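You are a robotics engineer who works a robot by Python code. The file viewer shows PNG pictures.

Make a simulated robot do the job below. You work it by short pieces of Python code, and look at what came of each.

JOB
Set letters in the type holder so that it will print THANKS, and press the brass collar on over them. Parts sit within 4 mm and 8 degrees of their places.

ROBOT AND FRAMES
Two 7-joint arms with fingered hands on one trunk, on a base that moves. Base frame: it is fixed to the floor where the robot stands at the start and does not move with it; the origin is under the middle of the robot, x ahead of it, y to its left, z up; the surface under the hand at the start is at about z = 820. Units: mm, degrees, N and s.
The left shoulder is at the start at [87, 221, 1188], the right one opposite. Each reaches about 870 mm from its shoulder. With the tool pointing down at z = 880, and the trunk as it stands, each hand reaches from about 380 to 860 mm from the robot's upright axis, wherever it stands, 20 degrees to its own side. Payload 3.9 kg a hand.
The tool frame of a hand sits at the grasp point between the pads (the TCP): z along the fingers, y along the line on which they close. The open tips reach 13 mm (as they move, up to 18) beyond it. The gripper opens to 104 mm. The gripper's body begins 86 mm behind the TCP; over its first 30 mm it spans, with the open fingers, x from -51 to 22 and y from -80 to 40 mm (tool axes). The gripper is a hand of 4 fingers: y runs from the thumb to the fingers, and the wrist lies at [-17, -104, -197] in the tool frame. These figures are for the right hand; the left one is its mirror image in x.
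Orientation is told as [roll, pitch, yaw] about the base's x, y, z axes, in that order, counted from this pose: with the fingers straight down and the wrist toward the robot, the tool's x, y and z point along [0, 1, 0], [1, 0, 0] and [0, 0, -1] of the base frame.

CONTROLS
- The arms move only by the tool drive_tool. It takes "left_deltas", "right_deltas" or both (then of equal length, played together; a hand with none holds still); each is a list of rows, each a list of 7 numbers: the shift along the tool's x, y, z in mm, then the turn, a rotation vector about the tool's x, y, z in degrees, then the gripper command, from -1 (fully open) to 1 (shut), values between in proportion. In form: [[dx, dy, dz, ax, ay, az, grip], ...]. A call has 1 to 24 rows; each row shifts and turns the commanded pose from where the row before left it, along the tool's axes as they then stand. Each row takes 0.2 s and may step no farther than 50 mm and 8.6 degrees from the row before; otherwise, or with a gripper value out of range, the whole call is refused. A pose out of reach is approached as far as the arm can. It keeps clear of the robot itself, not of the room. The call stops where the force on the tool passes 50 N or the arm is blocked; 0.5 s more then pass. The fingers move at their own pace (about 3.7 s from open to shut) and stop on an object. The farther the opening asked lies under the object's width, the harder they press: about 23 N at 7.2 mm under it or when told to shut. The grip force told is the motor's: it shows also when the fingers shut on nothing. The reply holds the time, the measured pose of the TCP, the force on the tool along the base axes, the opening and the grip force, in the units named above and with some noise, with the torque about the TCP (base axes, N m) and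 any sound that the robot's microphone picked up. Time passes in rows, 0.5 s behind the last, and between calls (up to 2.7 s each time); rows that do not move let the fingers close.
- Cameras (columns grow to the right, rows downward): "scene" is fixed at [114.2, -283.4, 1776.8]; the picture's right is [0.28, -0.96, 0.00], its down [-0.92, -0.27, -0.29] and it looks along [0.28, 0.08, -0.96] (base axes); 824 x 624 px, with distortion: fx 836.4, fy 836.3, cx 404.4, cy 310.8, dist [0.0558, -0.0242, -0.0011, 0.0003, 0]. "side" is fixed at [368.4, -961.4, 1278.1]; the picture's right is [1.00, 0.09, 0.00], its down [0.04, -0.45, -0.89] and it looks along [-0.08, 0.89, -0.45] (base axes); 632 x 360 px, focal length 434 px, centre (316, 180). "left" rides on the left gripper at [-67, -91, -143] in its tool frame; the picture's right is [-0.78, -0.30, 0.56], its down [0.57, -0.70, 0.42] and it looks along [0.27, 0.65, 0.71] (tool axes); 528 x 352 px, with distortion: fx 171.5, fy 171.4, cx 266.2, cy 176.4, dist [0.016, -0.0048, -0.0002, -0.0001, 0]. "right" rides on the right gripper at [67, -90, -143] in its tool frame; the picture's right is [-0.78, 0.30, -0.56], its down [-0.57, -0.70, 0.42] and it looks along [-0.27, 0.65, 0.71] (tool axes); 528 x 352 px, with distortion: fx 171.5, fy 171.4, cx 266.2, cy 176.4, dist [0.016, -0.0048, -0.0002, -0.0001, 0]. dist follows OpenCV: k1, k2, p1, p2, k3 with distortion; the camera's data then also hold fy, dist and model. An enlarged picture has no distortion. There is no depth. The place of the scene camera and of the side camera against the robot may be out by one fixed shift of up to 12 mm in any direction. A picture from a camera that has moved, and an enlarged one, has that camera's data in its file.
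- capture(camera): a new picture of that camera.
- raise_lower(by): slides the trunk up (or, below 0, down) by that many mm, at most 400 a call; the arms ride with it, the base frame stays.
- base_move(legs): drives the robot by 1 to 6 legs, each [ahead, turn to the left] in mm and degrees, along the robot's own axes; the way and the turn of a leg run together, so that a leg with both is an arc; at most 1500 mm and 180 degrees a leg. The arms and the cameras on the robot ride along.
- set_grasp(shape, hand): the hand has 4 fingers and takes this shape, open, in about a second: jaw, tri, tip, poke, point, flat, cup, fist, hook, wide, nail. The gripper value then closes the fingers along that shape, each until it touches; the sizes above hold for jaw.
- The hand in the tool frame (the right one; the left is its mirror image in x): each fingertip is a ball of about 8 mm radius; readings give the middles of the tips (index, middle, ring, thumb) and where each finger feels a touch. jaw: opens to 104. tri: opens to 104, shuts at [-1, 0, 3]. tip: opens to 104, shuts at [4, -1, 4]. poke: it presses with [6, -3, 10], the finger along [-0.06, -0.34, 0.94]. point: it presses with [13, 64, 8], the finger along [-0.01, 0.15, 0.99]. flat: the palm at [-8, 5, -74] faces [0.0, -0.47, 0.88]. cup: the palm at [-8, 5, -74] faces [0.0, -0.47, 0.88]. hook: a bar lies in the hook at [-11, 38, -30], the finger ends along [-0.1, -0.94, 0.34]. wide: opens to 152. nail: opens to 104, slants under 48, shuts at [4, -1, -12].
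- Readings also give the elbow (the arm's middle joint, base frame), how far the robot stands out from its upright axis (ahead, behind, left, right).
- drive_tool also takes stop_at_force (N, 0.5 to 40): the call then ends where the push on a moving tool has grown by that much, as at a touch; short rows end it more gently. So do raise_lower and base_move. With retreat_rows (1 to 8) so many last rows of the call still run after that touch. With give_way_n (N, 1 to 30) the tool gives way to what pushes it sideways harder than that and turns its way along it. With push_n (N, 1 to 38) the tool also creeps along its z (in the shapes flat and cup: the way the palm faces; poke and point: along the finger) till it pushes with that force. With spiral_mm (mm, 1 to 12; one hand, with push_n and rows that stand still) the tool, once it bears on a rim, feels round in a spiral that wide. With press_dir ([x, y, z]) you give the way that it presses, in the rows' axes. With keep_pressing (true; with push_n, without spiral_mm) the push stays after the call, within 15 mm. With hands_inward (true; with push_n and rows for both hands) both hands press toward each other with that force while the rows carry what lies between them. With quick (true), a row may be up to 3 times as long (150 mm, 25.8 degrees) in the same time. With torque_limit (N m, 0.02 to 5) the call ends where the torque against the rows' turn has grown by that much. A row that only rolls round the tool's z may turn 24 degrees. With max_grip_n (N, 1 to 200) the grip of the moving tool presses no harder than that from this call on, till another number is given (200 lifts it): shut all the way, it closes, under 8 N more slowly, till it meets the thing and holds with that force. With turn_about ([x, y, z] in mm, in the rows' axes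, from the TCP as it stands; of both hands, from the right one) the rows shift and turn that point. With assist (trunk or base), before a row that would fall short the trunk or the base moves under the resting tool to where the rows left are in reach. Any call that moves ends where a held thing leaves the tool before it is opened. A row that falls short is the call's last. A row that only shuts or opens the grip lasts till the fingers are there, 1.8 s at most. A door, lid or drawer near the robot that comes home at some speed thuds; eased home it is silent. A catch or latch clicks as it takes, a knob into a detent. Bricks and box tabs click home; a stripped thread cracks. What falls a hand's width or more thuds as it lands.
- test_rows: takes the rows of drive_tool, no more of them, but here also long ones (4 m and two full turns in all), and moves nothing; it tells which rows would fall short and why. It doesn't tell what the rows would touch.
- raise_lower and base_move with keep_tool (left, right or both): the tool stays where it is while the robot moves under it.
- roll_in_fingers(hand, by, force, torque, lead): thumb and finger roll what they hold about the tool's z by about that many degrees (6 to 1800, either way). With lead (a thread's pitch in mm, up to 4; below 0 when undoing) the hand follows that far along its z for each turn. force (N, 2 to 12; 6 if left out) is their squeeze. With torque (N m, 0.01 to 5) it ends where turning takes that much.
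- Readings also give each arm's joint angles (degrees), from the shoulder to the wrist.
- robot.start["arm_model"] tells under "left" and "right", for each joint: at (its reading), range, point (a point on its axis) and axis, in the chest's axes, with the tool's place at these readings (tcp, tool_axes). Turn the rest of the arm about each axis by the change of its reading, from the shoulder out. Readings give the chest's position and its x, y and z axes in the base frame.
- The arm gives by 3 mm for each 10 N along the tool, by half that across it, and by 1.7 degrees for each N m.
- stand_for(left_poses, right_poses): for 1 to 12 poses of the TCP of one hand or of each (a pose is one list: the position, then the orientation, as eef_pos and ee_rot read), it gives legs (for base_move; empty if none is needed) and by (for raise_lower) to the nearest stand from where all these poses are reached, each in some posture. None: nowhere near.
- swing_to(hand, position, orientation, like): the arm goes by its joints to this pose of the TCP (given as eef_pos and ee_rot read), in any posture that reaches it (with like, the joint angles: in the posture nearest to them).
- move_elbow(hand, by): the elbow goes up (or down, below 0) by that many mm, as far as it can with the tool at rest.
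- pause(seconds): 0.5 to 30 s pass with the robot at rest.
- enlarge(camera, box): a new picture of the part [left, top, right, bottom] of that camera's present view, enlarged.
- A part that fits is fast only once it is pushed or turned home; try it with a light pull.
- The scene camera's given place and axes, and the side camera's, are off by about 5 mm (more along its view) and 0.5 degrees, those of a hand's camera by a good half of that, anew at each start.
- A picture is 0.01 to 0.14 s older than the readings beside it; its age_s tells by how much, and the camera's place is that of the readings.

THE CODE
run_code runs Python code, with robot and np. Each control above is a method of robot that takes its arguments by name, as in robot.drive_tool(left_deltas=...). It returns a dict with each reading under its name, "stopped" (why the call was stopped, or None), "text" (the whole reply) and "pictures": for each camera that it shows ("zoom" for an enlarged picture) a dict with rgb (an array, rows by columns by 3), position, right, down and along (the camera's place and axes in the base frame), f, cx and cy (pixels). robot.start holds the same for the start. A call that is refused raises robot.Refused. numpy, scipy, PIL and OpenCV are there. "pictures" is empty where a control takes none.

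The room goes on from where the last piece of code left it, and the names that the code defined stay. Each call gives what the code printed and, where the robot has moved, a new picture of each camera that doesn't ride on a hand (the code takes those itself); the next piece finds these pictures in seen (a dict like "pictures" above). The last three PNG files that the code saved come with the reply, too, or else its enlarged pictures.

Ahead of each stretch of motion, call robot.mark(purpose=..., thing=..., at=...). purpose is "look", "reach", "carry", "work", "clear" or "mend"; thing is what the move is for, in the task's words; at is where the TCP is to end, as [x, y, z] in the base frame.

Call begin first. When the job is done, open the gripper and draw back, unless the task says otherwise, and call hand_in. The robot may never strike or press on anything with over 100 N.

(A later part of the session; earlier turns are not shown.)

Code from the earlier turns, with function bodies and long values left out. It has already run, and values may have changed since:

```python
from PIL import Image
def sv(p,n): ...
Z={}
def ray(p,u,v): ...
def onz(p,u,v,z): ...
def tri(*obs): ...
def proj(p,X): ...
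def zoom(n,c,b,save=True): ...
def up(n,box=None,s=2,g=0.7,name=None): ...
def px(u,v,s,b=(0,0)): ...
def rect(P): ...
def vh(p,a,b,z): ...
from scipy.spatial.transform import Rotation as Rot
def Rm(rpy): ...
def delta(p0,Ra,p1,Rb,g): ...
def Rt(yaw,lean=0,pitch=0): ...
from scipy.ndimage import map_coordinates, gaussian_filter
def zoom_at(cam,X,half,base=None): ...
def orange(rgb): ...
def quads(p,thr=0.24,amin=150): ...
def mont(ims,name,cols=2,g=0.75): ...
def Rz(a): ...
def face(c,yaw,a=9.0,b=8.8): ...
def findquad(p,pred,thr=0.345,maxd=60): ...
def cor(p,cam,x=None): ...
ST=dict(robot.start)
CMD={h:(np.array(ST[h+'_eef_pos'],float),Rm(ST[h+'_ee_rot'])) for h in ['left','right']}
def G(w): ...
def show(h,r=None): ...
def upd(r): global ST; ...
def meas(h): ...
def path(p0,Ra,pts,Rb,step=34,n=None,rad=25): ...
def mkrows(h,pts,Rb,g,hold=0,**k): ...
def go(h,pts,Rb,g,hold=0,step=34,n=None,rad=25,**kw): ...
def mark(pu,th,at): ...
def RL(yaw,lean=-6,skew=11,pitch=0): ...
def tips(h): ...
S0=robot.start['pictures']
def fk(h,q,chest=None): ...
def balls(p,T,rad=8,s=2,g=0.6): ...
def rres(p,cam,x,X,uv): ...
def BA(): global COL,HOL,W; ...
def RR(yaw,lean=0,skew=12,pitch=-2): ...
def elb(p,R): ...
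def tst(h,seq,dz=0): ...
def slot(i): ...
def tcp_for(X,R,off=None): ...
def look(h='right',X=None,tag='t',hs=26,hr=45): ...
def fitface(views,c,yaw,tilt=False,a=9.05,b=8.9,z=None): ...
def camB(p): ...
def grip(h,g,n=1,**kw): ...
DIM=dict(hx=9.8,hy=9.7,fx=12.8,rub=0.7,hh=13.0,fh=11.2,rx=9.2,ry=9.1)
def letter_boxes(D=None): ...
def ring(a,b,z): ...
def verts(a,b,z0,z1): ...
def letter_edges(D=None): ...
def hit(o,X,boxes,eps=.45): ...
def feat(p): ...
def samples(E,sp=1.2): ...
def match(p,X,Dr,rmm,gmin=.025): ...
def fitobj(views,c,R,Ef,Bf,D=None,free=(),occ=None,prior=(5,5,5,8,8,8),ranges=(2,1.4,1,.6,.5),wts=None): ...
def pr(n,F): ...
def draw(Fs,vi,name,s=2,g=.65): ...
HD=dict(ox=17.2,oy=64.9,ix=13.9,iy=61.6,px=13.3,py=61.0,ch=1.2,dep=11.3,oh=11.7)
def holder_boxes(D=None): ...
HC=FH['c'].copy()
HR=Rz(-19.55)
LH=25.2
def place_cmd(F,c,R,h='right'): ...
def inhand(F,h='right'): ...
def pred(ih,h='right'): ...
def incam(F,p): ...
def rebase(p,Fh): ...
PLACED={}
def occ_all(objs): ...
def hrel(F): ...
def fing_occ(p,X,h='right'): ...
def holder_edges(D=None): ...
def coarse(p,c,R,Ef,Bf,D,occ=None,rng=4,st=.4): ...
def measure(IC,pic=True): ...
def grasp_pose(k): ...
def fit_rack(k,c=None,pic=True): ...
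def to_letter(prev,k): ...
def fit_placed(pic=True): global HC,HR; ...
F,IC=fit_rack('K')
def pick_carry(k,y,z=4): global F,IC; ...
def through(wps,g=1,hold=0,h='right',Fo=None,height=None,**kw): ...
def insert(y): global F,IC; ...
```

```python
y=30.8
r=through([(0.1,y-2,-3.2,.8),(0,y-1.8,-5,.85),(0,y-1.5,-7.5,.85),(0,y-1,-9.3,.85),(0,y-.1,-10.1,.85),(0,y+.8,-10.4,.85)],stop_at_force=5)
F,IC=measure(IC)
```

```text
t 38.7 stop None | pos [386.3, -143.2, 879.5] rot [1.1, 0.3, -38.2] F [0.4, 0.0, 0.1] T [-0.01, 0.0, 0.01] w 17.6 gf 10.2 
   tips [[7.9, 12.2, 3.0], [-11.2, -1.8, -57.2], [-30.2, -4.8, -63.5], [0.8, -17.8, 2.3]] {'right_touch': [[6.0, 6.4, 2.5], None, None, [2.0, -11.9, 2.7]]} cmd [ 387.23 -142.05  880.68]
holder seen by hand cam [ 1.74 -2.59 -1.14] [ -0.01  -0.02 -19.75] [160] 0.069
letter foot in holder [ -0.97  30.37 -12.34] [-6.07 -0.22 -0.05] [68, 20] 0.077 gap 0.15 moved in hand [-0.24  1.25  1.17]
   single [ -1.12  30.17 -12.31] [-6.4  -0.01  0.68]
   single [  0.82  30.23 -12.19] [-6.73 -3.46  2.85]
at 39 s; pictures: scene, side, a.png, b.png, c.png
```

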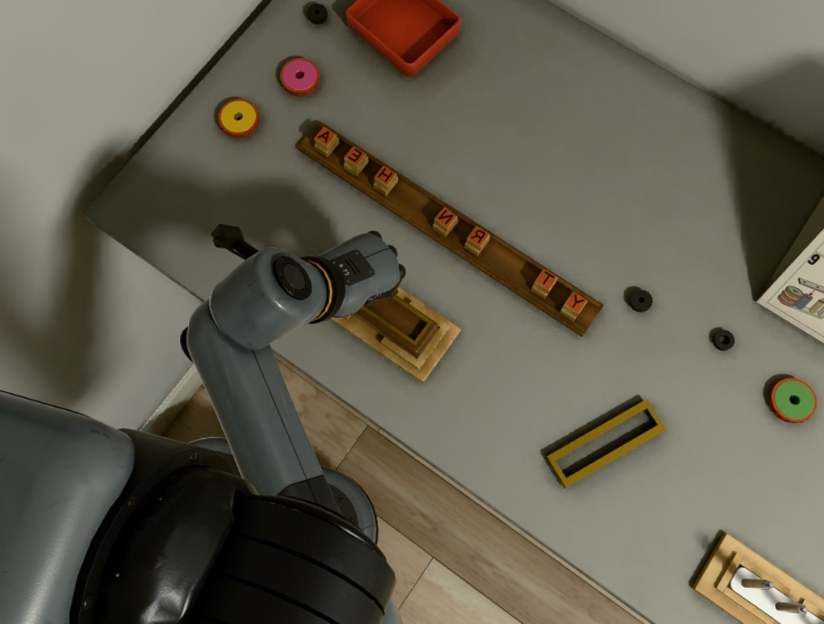

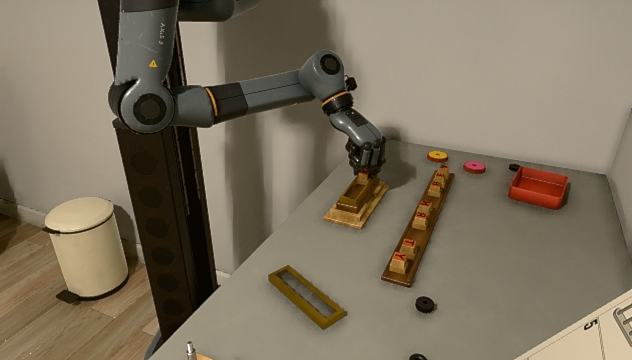

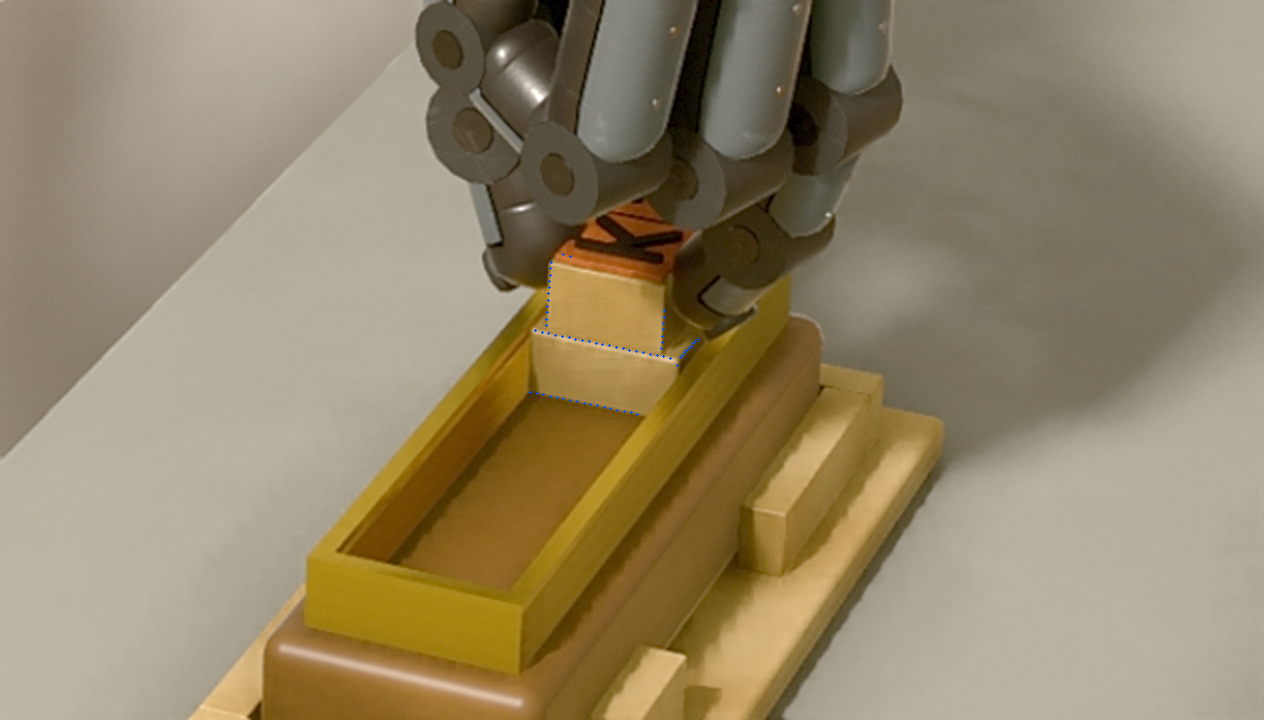

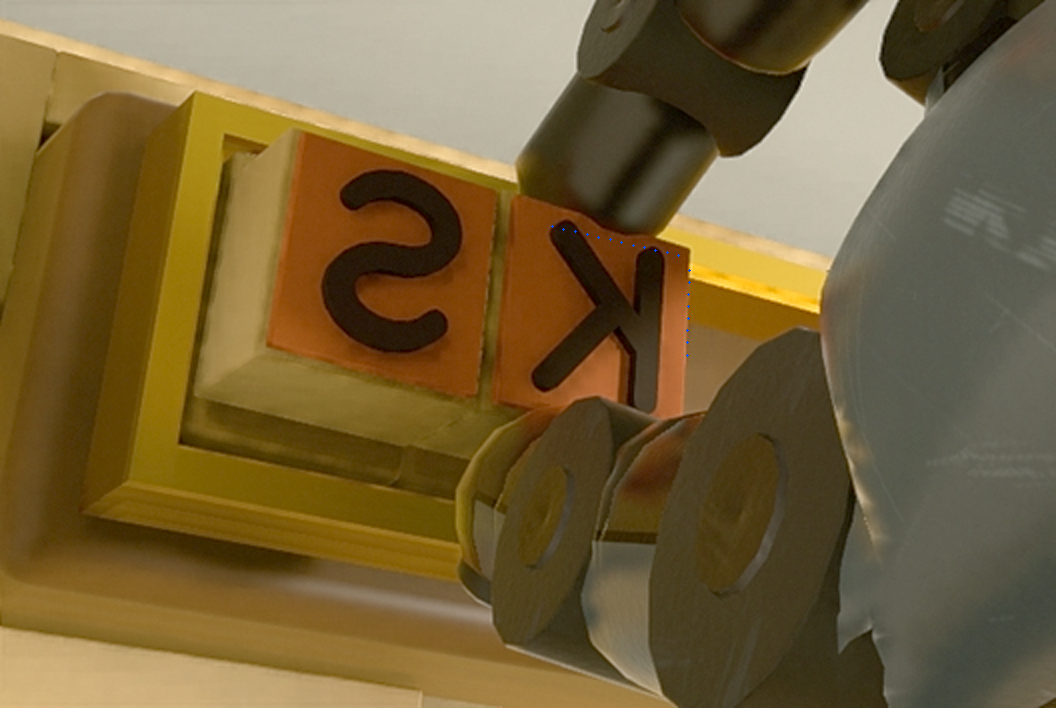

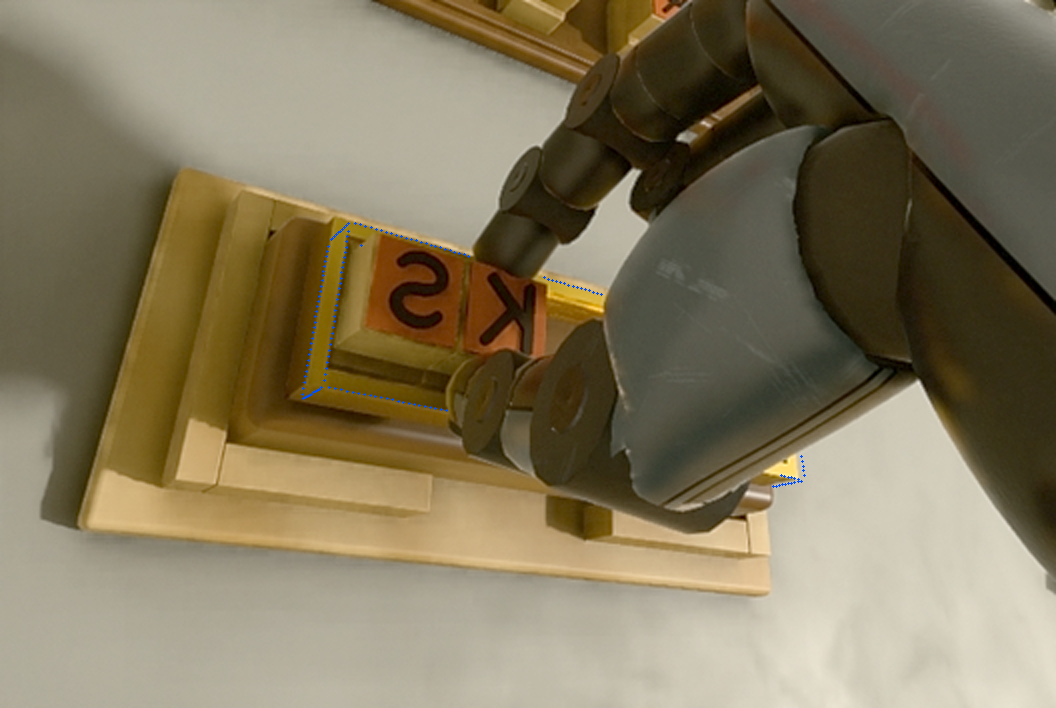

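```python
def grasp_pose(k):
    c,y=W[k];return c+Rz(y+19.5)@[1.2,-5.0,-1.4],RR(y,skew=17,pitch=-2)
r=to_letter('K','N')
PLACED['K']=(HC+HR@[0,30.7,-11.4+LH],HR)
F,IC=fit_rack('N');fit_placed()
```

```text
t 40.2 stop None | pos [386.1, -143.3, 879.5] rot [1.1, 0.4, -38.2] F [0.1, 0.3, -0.3] T [0.02, 0.01, -0.05] w 33.5 gf 0.0 
   tips [[8.5, 23.0, 4.1], [-11.4, -3.3, -46.6], [-29.7, -7.2, -54.9], [-0.1, -24.7, 3.8]] {'left_mean force': [0.12, -0.12, 0.01], 'right_mean force': [0.05, -0.37, -0.03]} cmd [ 387.23 -142.05  880.68]
t 42.6 stop None | pos [505.1, -217.5, 853.5] rot [0.7, -1.9, -39.6] F [-0.6, -0.4, 0.3] T [0.01, -0.03, -0.01] w 33.9 gf 0.0 
   tips [[8.5, 23.0, 4.1], [-11.4, -3.3, -46.6], [-30.3, -6.6, -54.7], [-0.1, -24.7, 3.8]] {} cmd [ 504.89 -217.68  853.5 ]
N [ 504.62 -211.81  856.18] [  0.22   1.15 -22.81] [141] 0.085
in cam [ -4.06  33.8  173.68] at 173: [ -4.04  33.67 173.  ]
holder moved [ 0.07  0.1  -0.05] [  0.    -0.   -19.72] [207, 341] 0.038
S [ -0.35  51.08 -11.03] [ 0.63  1.13 -0.05] [12, 78] 0.081
K [ -0.6   30.64 -11.79] [ 0.77  0.62 -0.93] [8, 138] 0.094
at 43 s; pictures: scene, side, a.png, b.png, c.png
```

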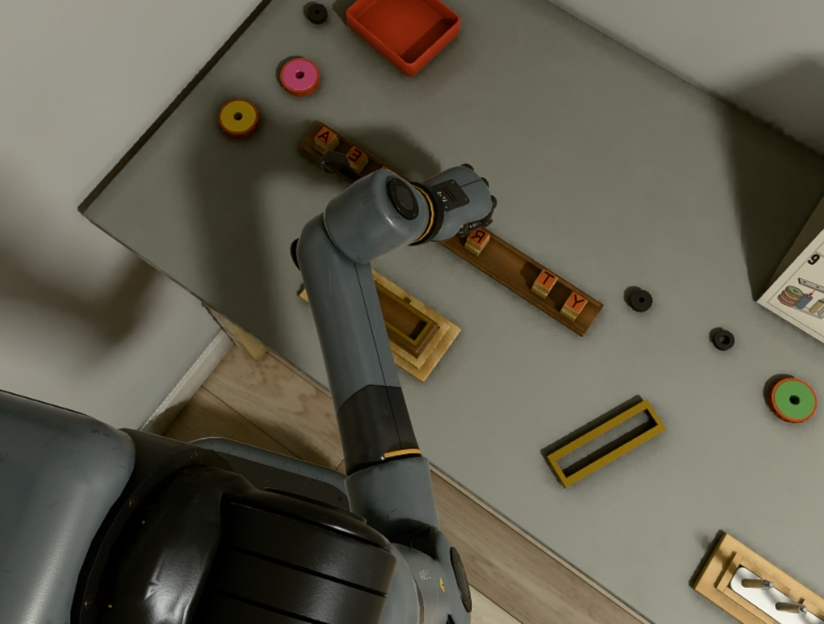

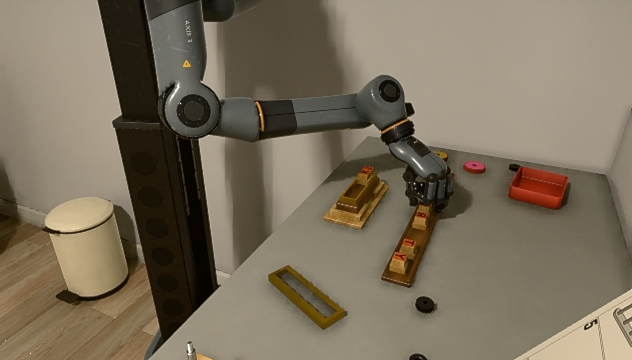

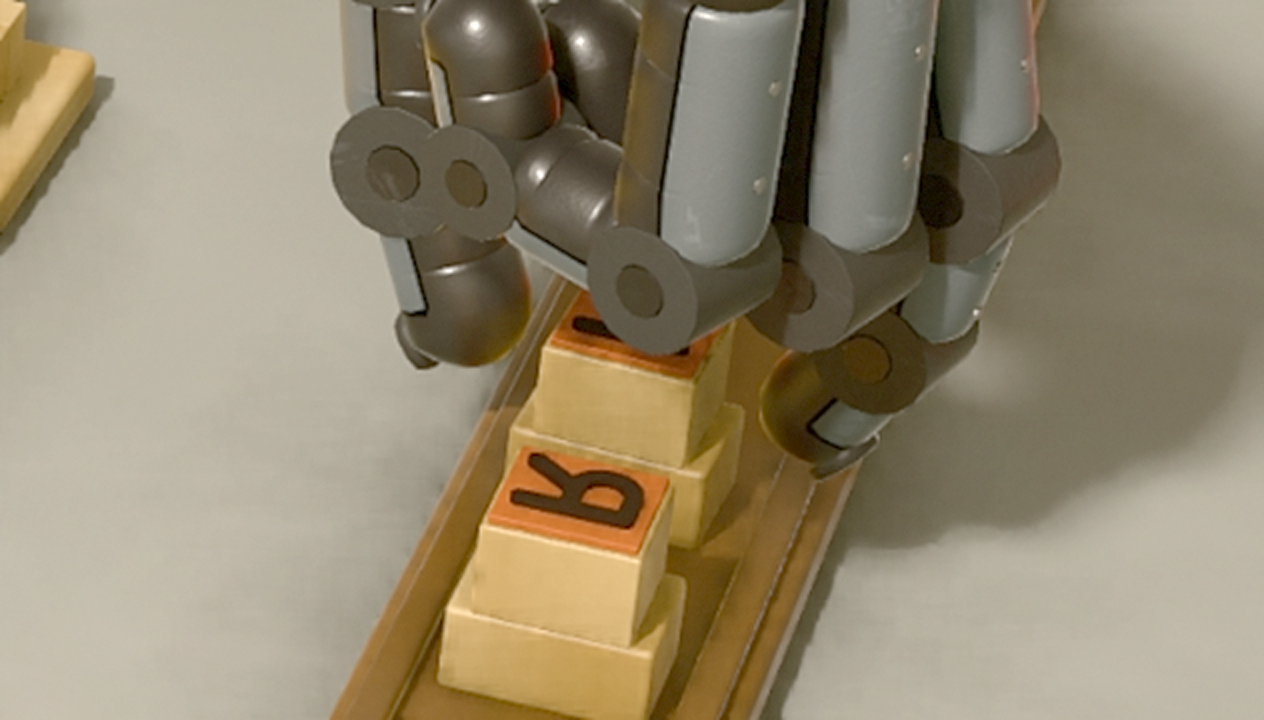

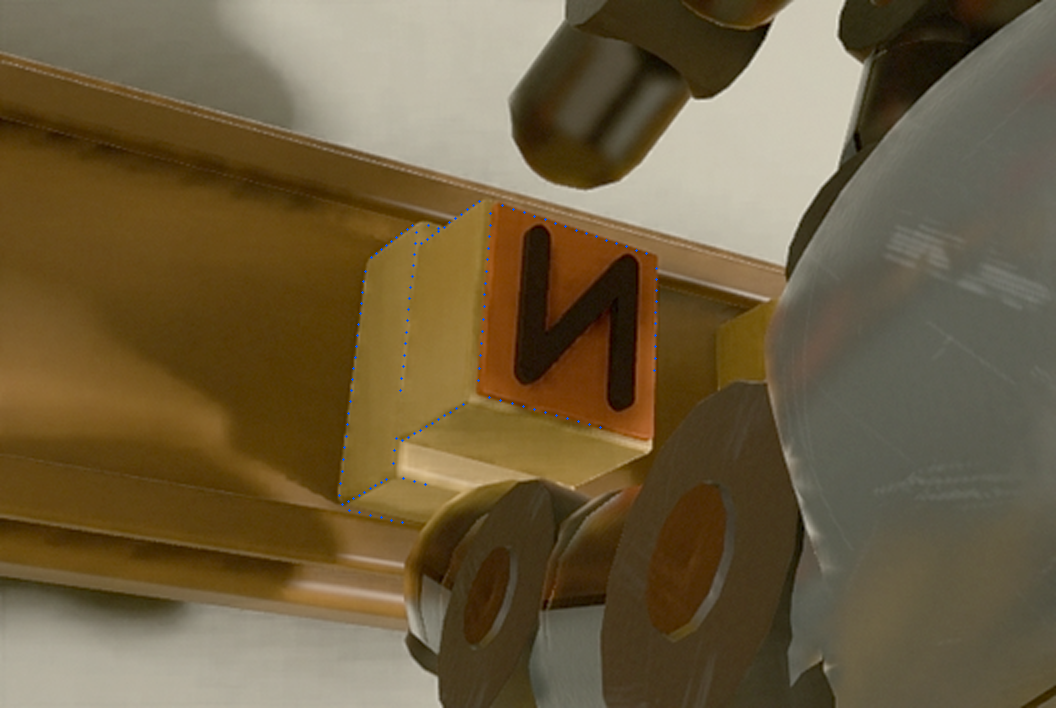

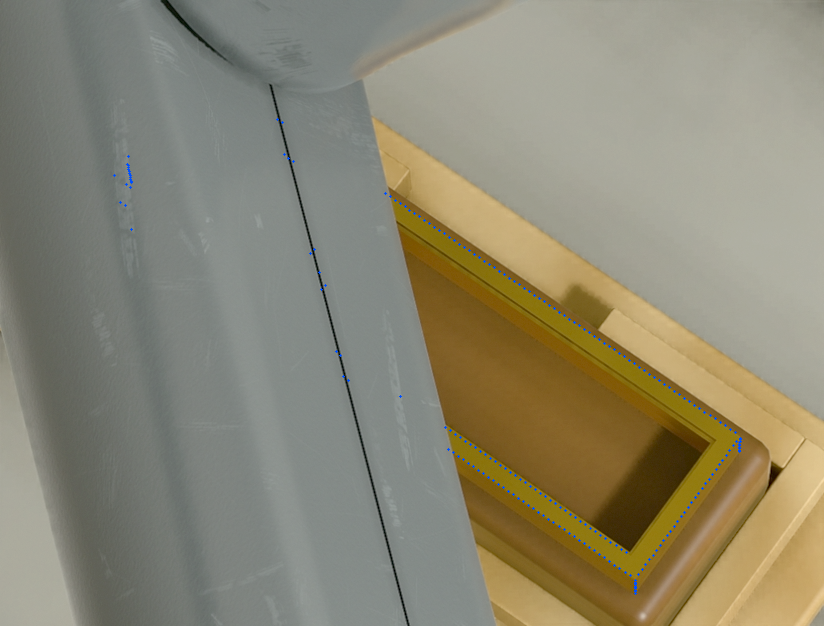

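```python
def pick_carry(k,y,z=4,dyaw=1.0):
    global F,IC
    r=grip('right',1,max_grip_n=10)
    if not(12<r['right_width']<19.5 and r['right_finger_force']>6): print('odd grip');return
    F,IC=fit_rack(k,pic=False)
    Fn=dict(c=W[k][0]+[-.4,-.5,.6],R=Rz(float(np.clip(F['e'][2],W[k][1]-4,W[k][1]+4))+.6))
    p1,R1=place_cmd(Fn,HC+HR@[0,y,z+LH],HR);p0=CMD['right'][0];zt=p1[2]-z+max(30,z+16)
    mark('carry','letter '+k,p1-[0,0,z+11])
    r=go('right',[[p0[0],p0[1],zt],[p1[0],p1[1],zt],p1],R1,1,hold=2,step=28,rad=22)
    F,IC=measure(IC)
pick_carry('N',6.5,3.5)
```

```text
t 44.3 stop None | pos [504.8, -217.5, 853.8] rot [0.7, -1.9, -39.6] F [-0.4, 0.2, 0.0] T [0.02, 0.04, -0.02] w 19.7 gf 9.8 
   tips [[7.9, 14.4, 3.3], [-11.0, -3.0, -50.6], [-30.1, -7.6, -59.1], [-1.0, -16.2, 0.7]] {'left_mean force': [-0.03, 0.09, 0.2], 'right_mean force': [0.09, -0.06, 0.1], 'right_touch': [[5.1, 9.2, 3.1], None, None, [1.3, -9.6, 1.9]]} cmd [ 504.89 -217.68  853.5 ]
odd grip
at 44 s; pictures: scene, side
```

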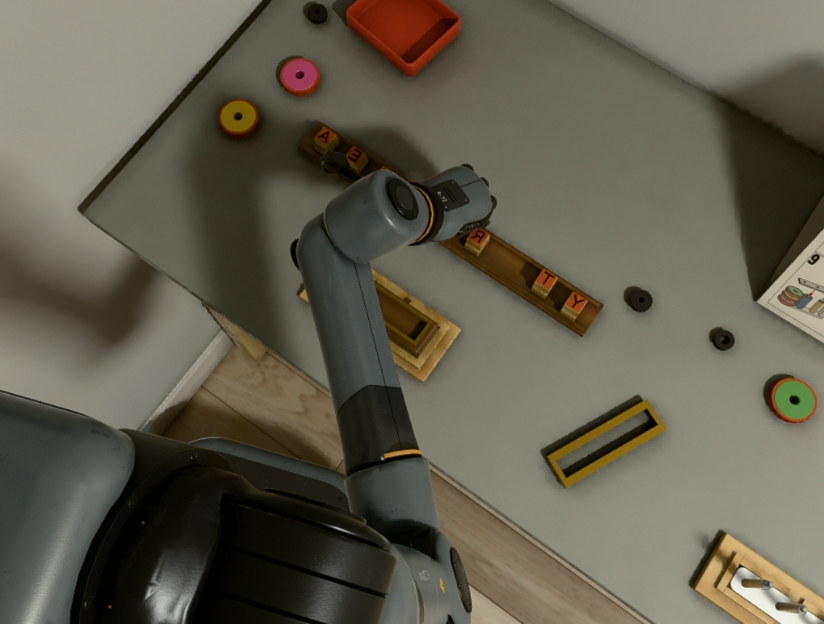

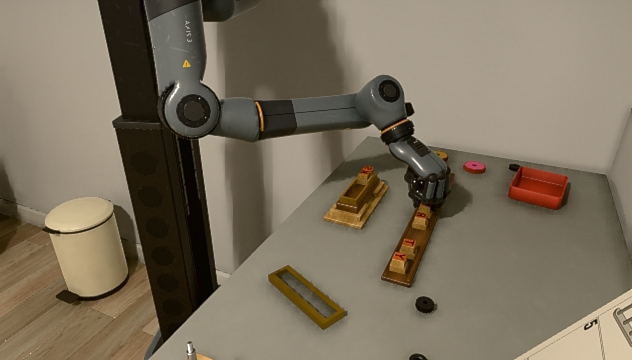

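```python
def pick_carry(k,y,z=4,close=True):
    global F,IC
    r=grip('right',1,max_grip_n=10) if close else ST
    if not(12<r['right_width']<22.5 and r['right_finger_force']>6): print('odd grip');return
    F,IC=fit_rack(k)
    if abs(F['e'][:2]).max()>6 or F['med']>.15: print('odd pose');return
    Fn=dict(c=W[k][0]+[-.4,-.5,.6],R=Rz(float(np.clip(F['e'][2],W[k][1]-4,W[k][1]+4))+.6))
    p1,R1=place_cmd(Fn,HC+HR@[0,y,z+LH],HR);p0=CMD['right'][0];zt=p1[2]-z+max(30,z+16)
    mark('carry','letter '+k,p1-[0,0,z+11])
    r=go('right',[[p0[0],p0[1],zt],[p1[0],p1[1],zt],p1],R1,1,hold=2,step=28,rad=22)
    F,IC=measure(IC)
pick_carry('N',6.5,3.5,close=False)
```

```text
N [ 505.33 -213.5   856.47] [ -0.02   1.2  -19.59] [136] 0.1
in cam [ -3.04  32.87 175.12] at 173: [ -3.01  32.47 173.  ]
t 47.0 stop None | pos [375.9, -164.1, 894.6] rot [0.6, -2.2, -40.6] F [-0.5, -0.4, -0.1] T [-0.03, 0.0, -0.02] w 19.7 gf 10.2 
   tips [[7.9, 14.4, 3.3], [-10.8, -2.0, -56.7], [-29.6, -4.4, -64.7], [-0.2, -15.8, 2.4]] {'left_mean force': [-0.23, 0.4, -0.1], 'right_mean force': [0.37, 0.16, -0.76], 'right_touch': [[7.8, 10.3, 2.9], None, None, [2.6, -9.2, 1.8]]} cmd [ 378.78 -164.67  894.55]
holder seen by hand cam [ 0.82  1.4  -0.44] [  0.01  -0.01 -19.78] [204] 0.13
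letter foot in holder [1.31 5.35 4.09] [-0.4  -0.12 -3.58] [123, 114] 0.076 gap 0.86 moved in hand [-0.85  0.3   1.67]
   single [1.34 5.48 4.12] [ 0.06 -0.16 -3.67]
   single [1.14 5.45 4.38] [-0.58 -0.01 -3.8 ]
at 47 s; pictures: scene, side, a.png, b.png, c.png
```

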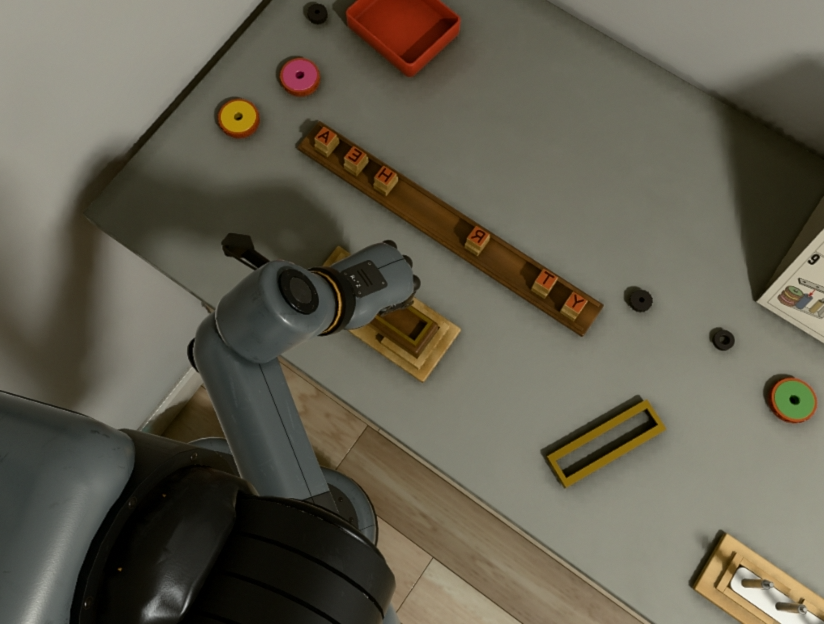

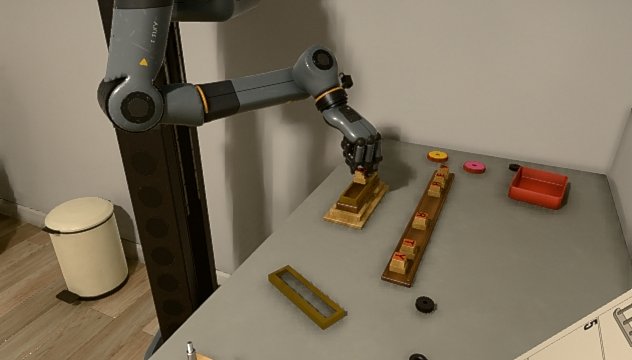

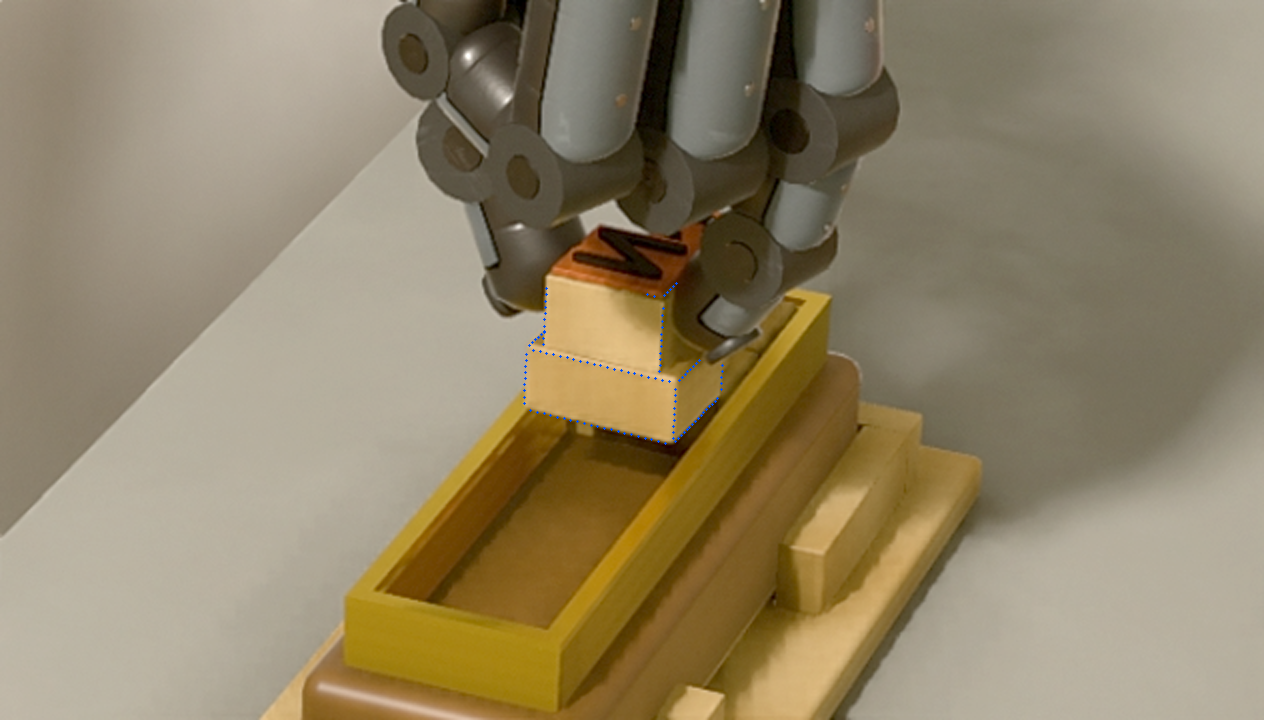

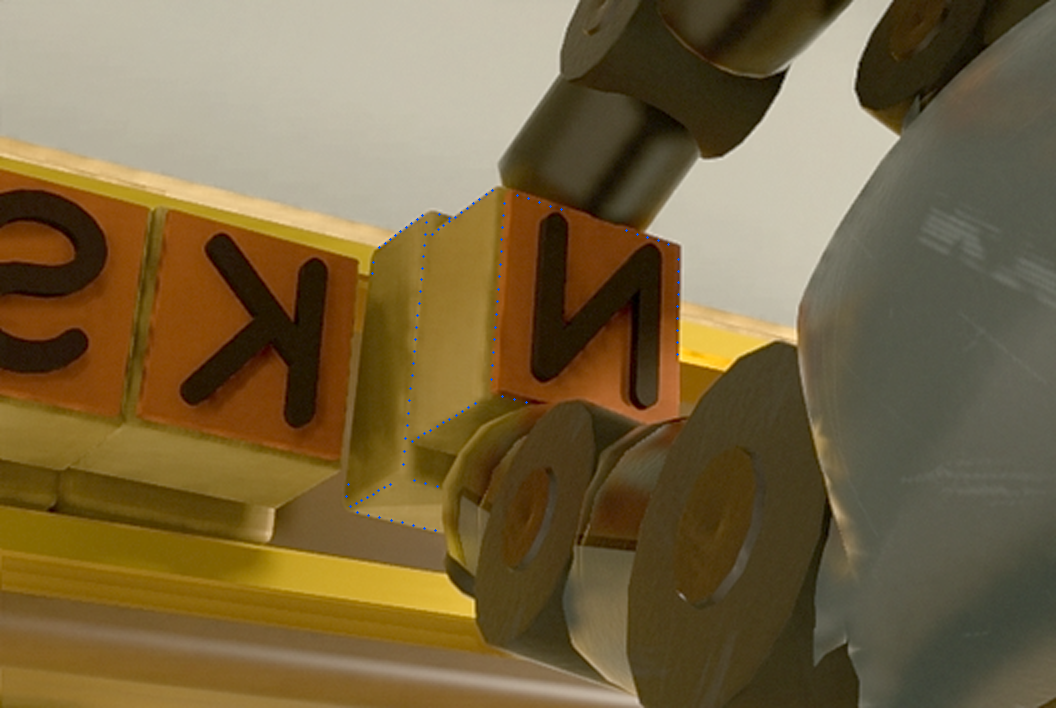

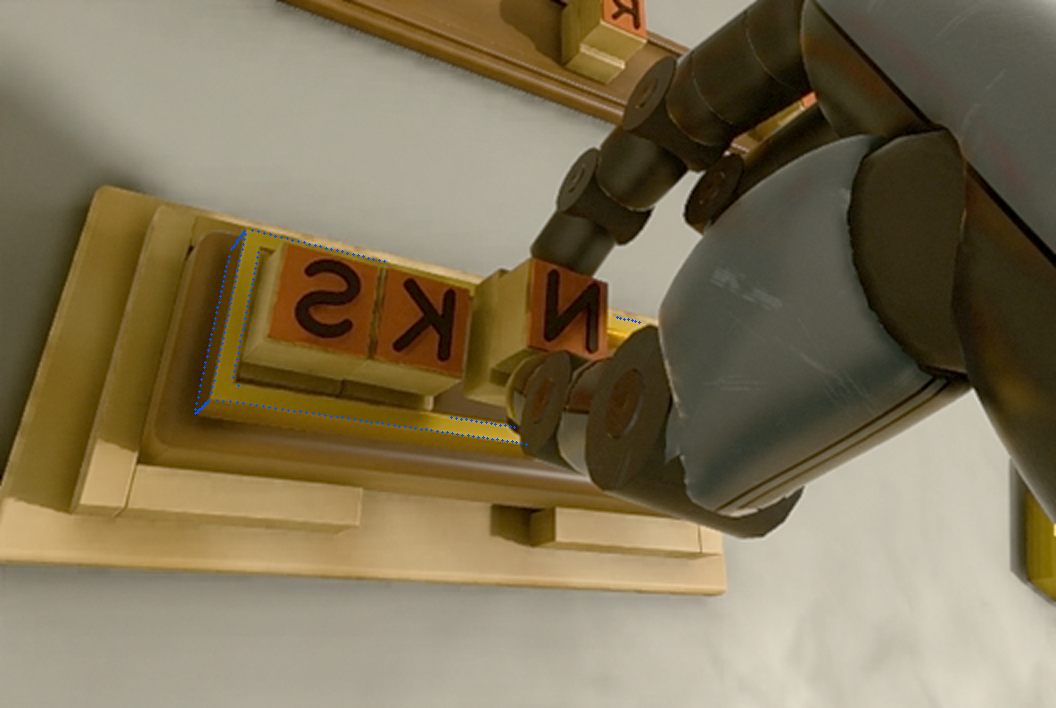

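```python
def insert(y,x=-.1):
    global F,IC
    a=hrel(F)[0]
    r=through([(a[0]*.2+x,(a[1]+y-2.5)/2,(a[2]+2)/2,.8),(x,y-2.5,1.6),(x,y-2.2,-.5),(x,y-2,-3),(x,y-1.7,-6),(x,y-1.2,-8.8),(x,y-.2,-10.2),(x,y+.9,-10.5)],stop_at_force=5)
    F,IC=measure(IC)
insert(10.8)
```

```text
t 49.0 stop None | pos [377.3, -159.1, 879.1] rot [0.8, -2.0, -37.1] F [-0.7, -1.1, 0.0] T [0.02, 0.03, 0.01] w 19.7 gf 10.4 
   tips [[7.9, 14.4, 3.3], [-10.8, -2.0, -56.7], [-29.6, -4.4, -64.7], [-0.2, -15.8, 2.4]] {'right_touch': [[7.8, 9.7, 3.2], None, None, [1.4, -10.0, 2.8]]} cmd [ 379.77 -158.35  879.93]
holder seen by hand cam [-2.39 -0.1  -3.11] [  0.01   0.01 -19.77] [187] 0.108
letter foot in holder [  2.17   8.21 -10.17] [-3.61  1.57 -0.44] [62, 35] 0.103 gap 3.49 moved in hand [0.12 2.17 2.5 ]
   single [  0.66   9.77 -10.09] [0.71 3.   4.29]
   single [  2.31   7.79 -10.11] [-4.55  1.62 -0.3 ]
at 49 s; pictures: scene, side, a.png, b.png, c.png
```

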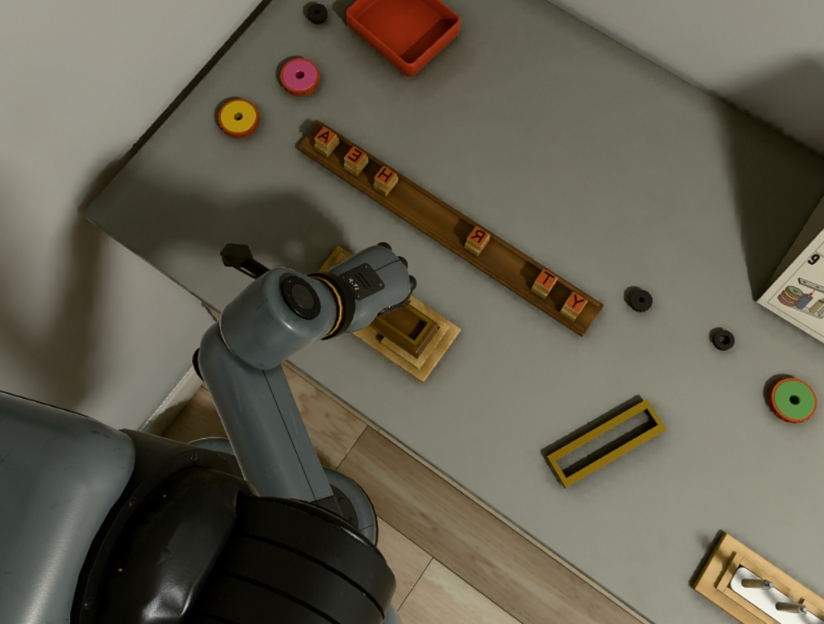

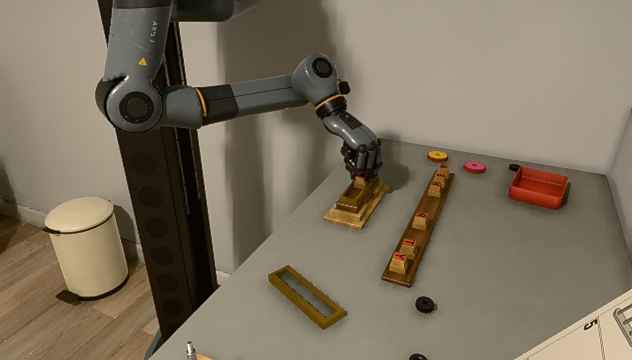

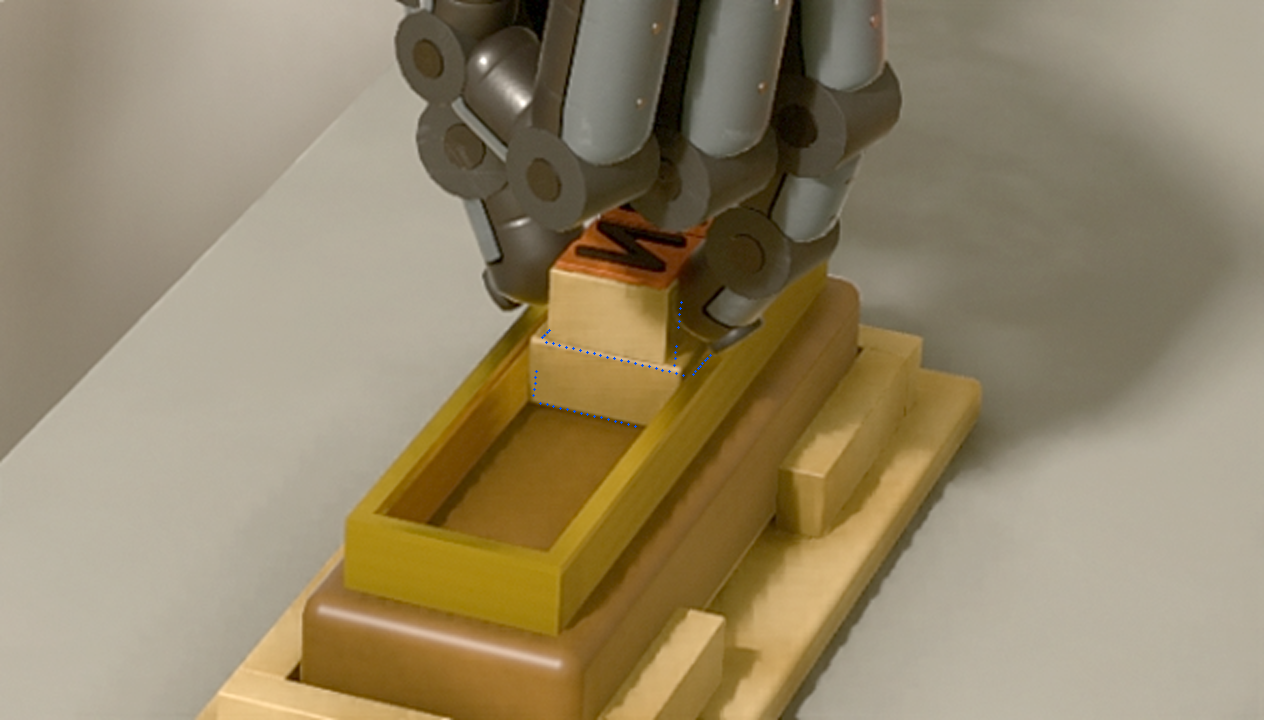

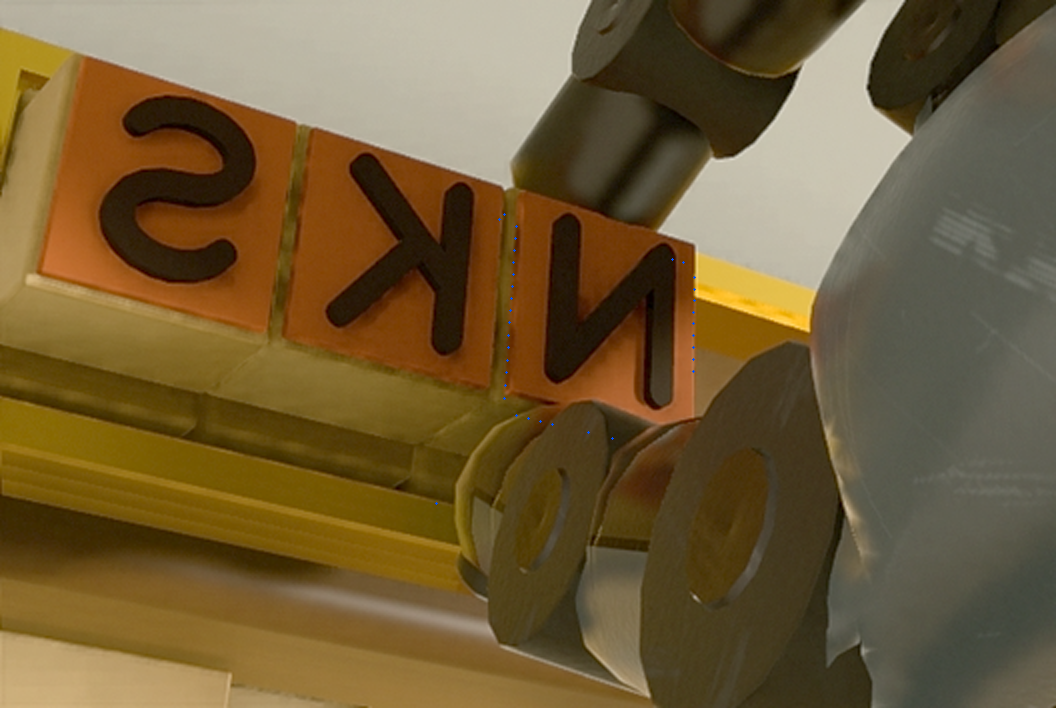

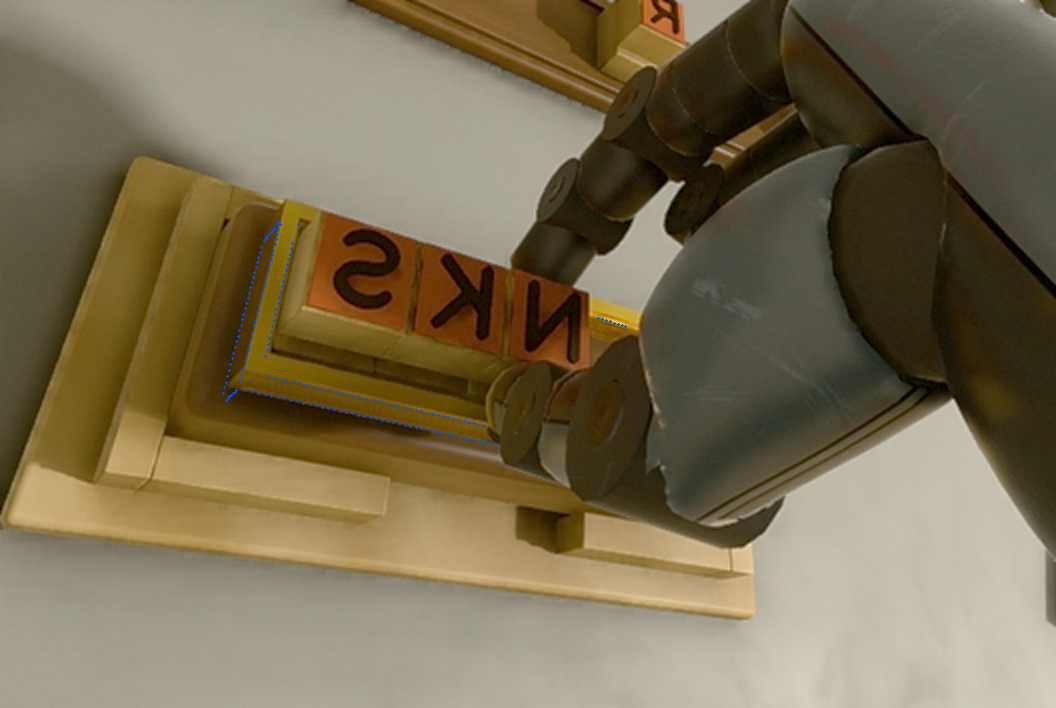

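```python
r=to_letter('N','A')
PLACED['N']=(HC+HR@[0,10.8,-11.4+LH],HR)
F,IC=fit_rack('A');fit_placed()
```

```text
t 50.5 stop None | pos [378.8, -159.6, 878.5] rot [0.8, -2.0, -37.1] F [0.3, 0.3, 0.4] T [0.02, -0.02, -0.03] w 28.9 gf 0.0 
   tips [[8.4, 22.9, 5.0], [-10.7, -4.2, -46.4], [-30.6, -6.5, -54.6], [-1.4, -25.2, 2.7]] {'left_mean force': [0.13, 0.02, -0.03], 'right_mean force': [-0.08, -0.39, 0.15]} cmd [ 379.77 -158.35  879.93]
t 53.7 stop None | pos [569.3, -44.6, 851.6] rot [0.4, -1.9, -36.3] F [0.8, 0.1, 0.1] T [-0.01, -0.02, -0.04] w 28.4 gf 0.1 
   tips [[8.4, 22.9, 5.0], [-10.7, -4.2, -46.4], [-29.6, -6.9, -54.2], [0.3, -25.1, 3.1]] {} cmd [569.26 -44.87 853.5 ]
A [568.58 -39.17 855.24] [  0.19   0.37 -19.73] [139] 0.073
in cam [ -3.37  34.2  173.22] at 173: [ -3.37  34.15 173.  ]
holder moved [0.04 0.04 0.01] [  0.    -0.   -19.71] [257, 307] 0.07
S [ -0.41  51.14 -10.93] [0.86 1.05 0.46] [49, 81] 0.085
K [ -0.19  30.68 -11.14] [0.59 1.   0.46] [53, 62] 0.117
N [  0.16  10.92 -11.73] [ 0.47  0.08 -0.32] [104, 136] 0.068
at 54 s; pictures: scene, side, a.png, b.png, c.png
```

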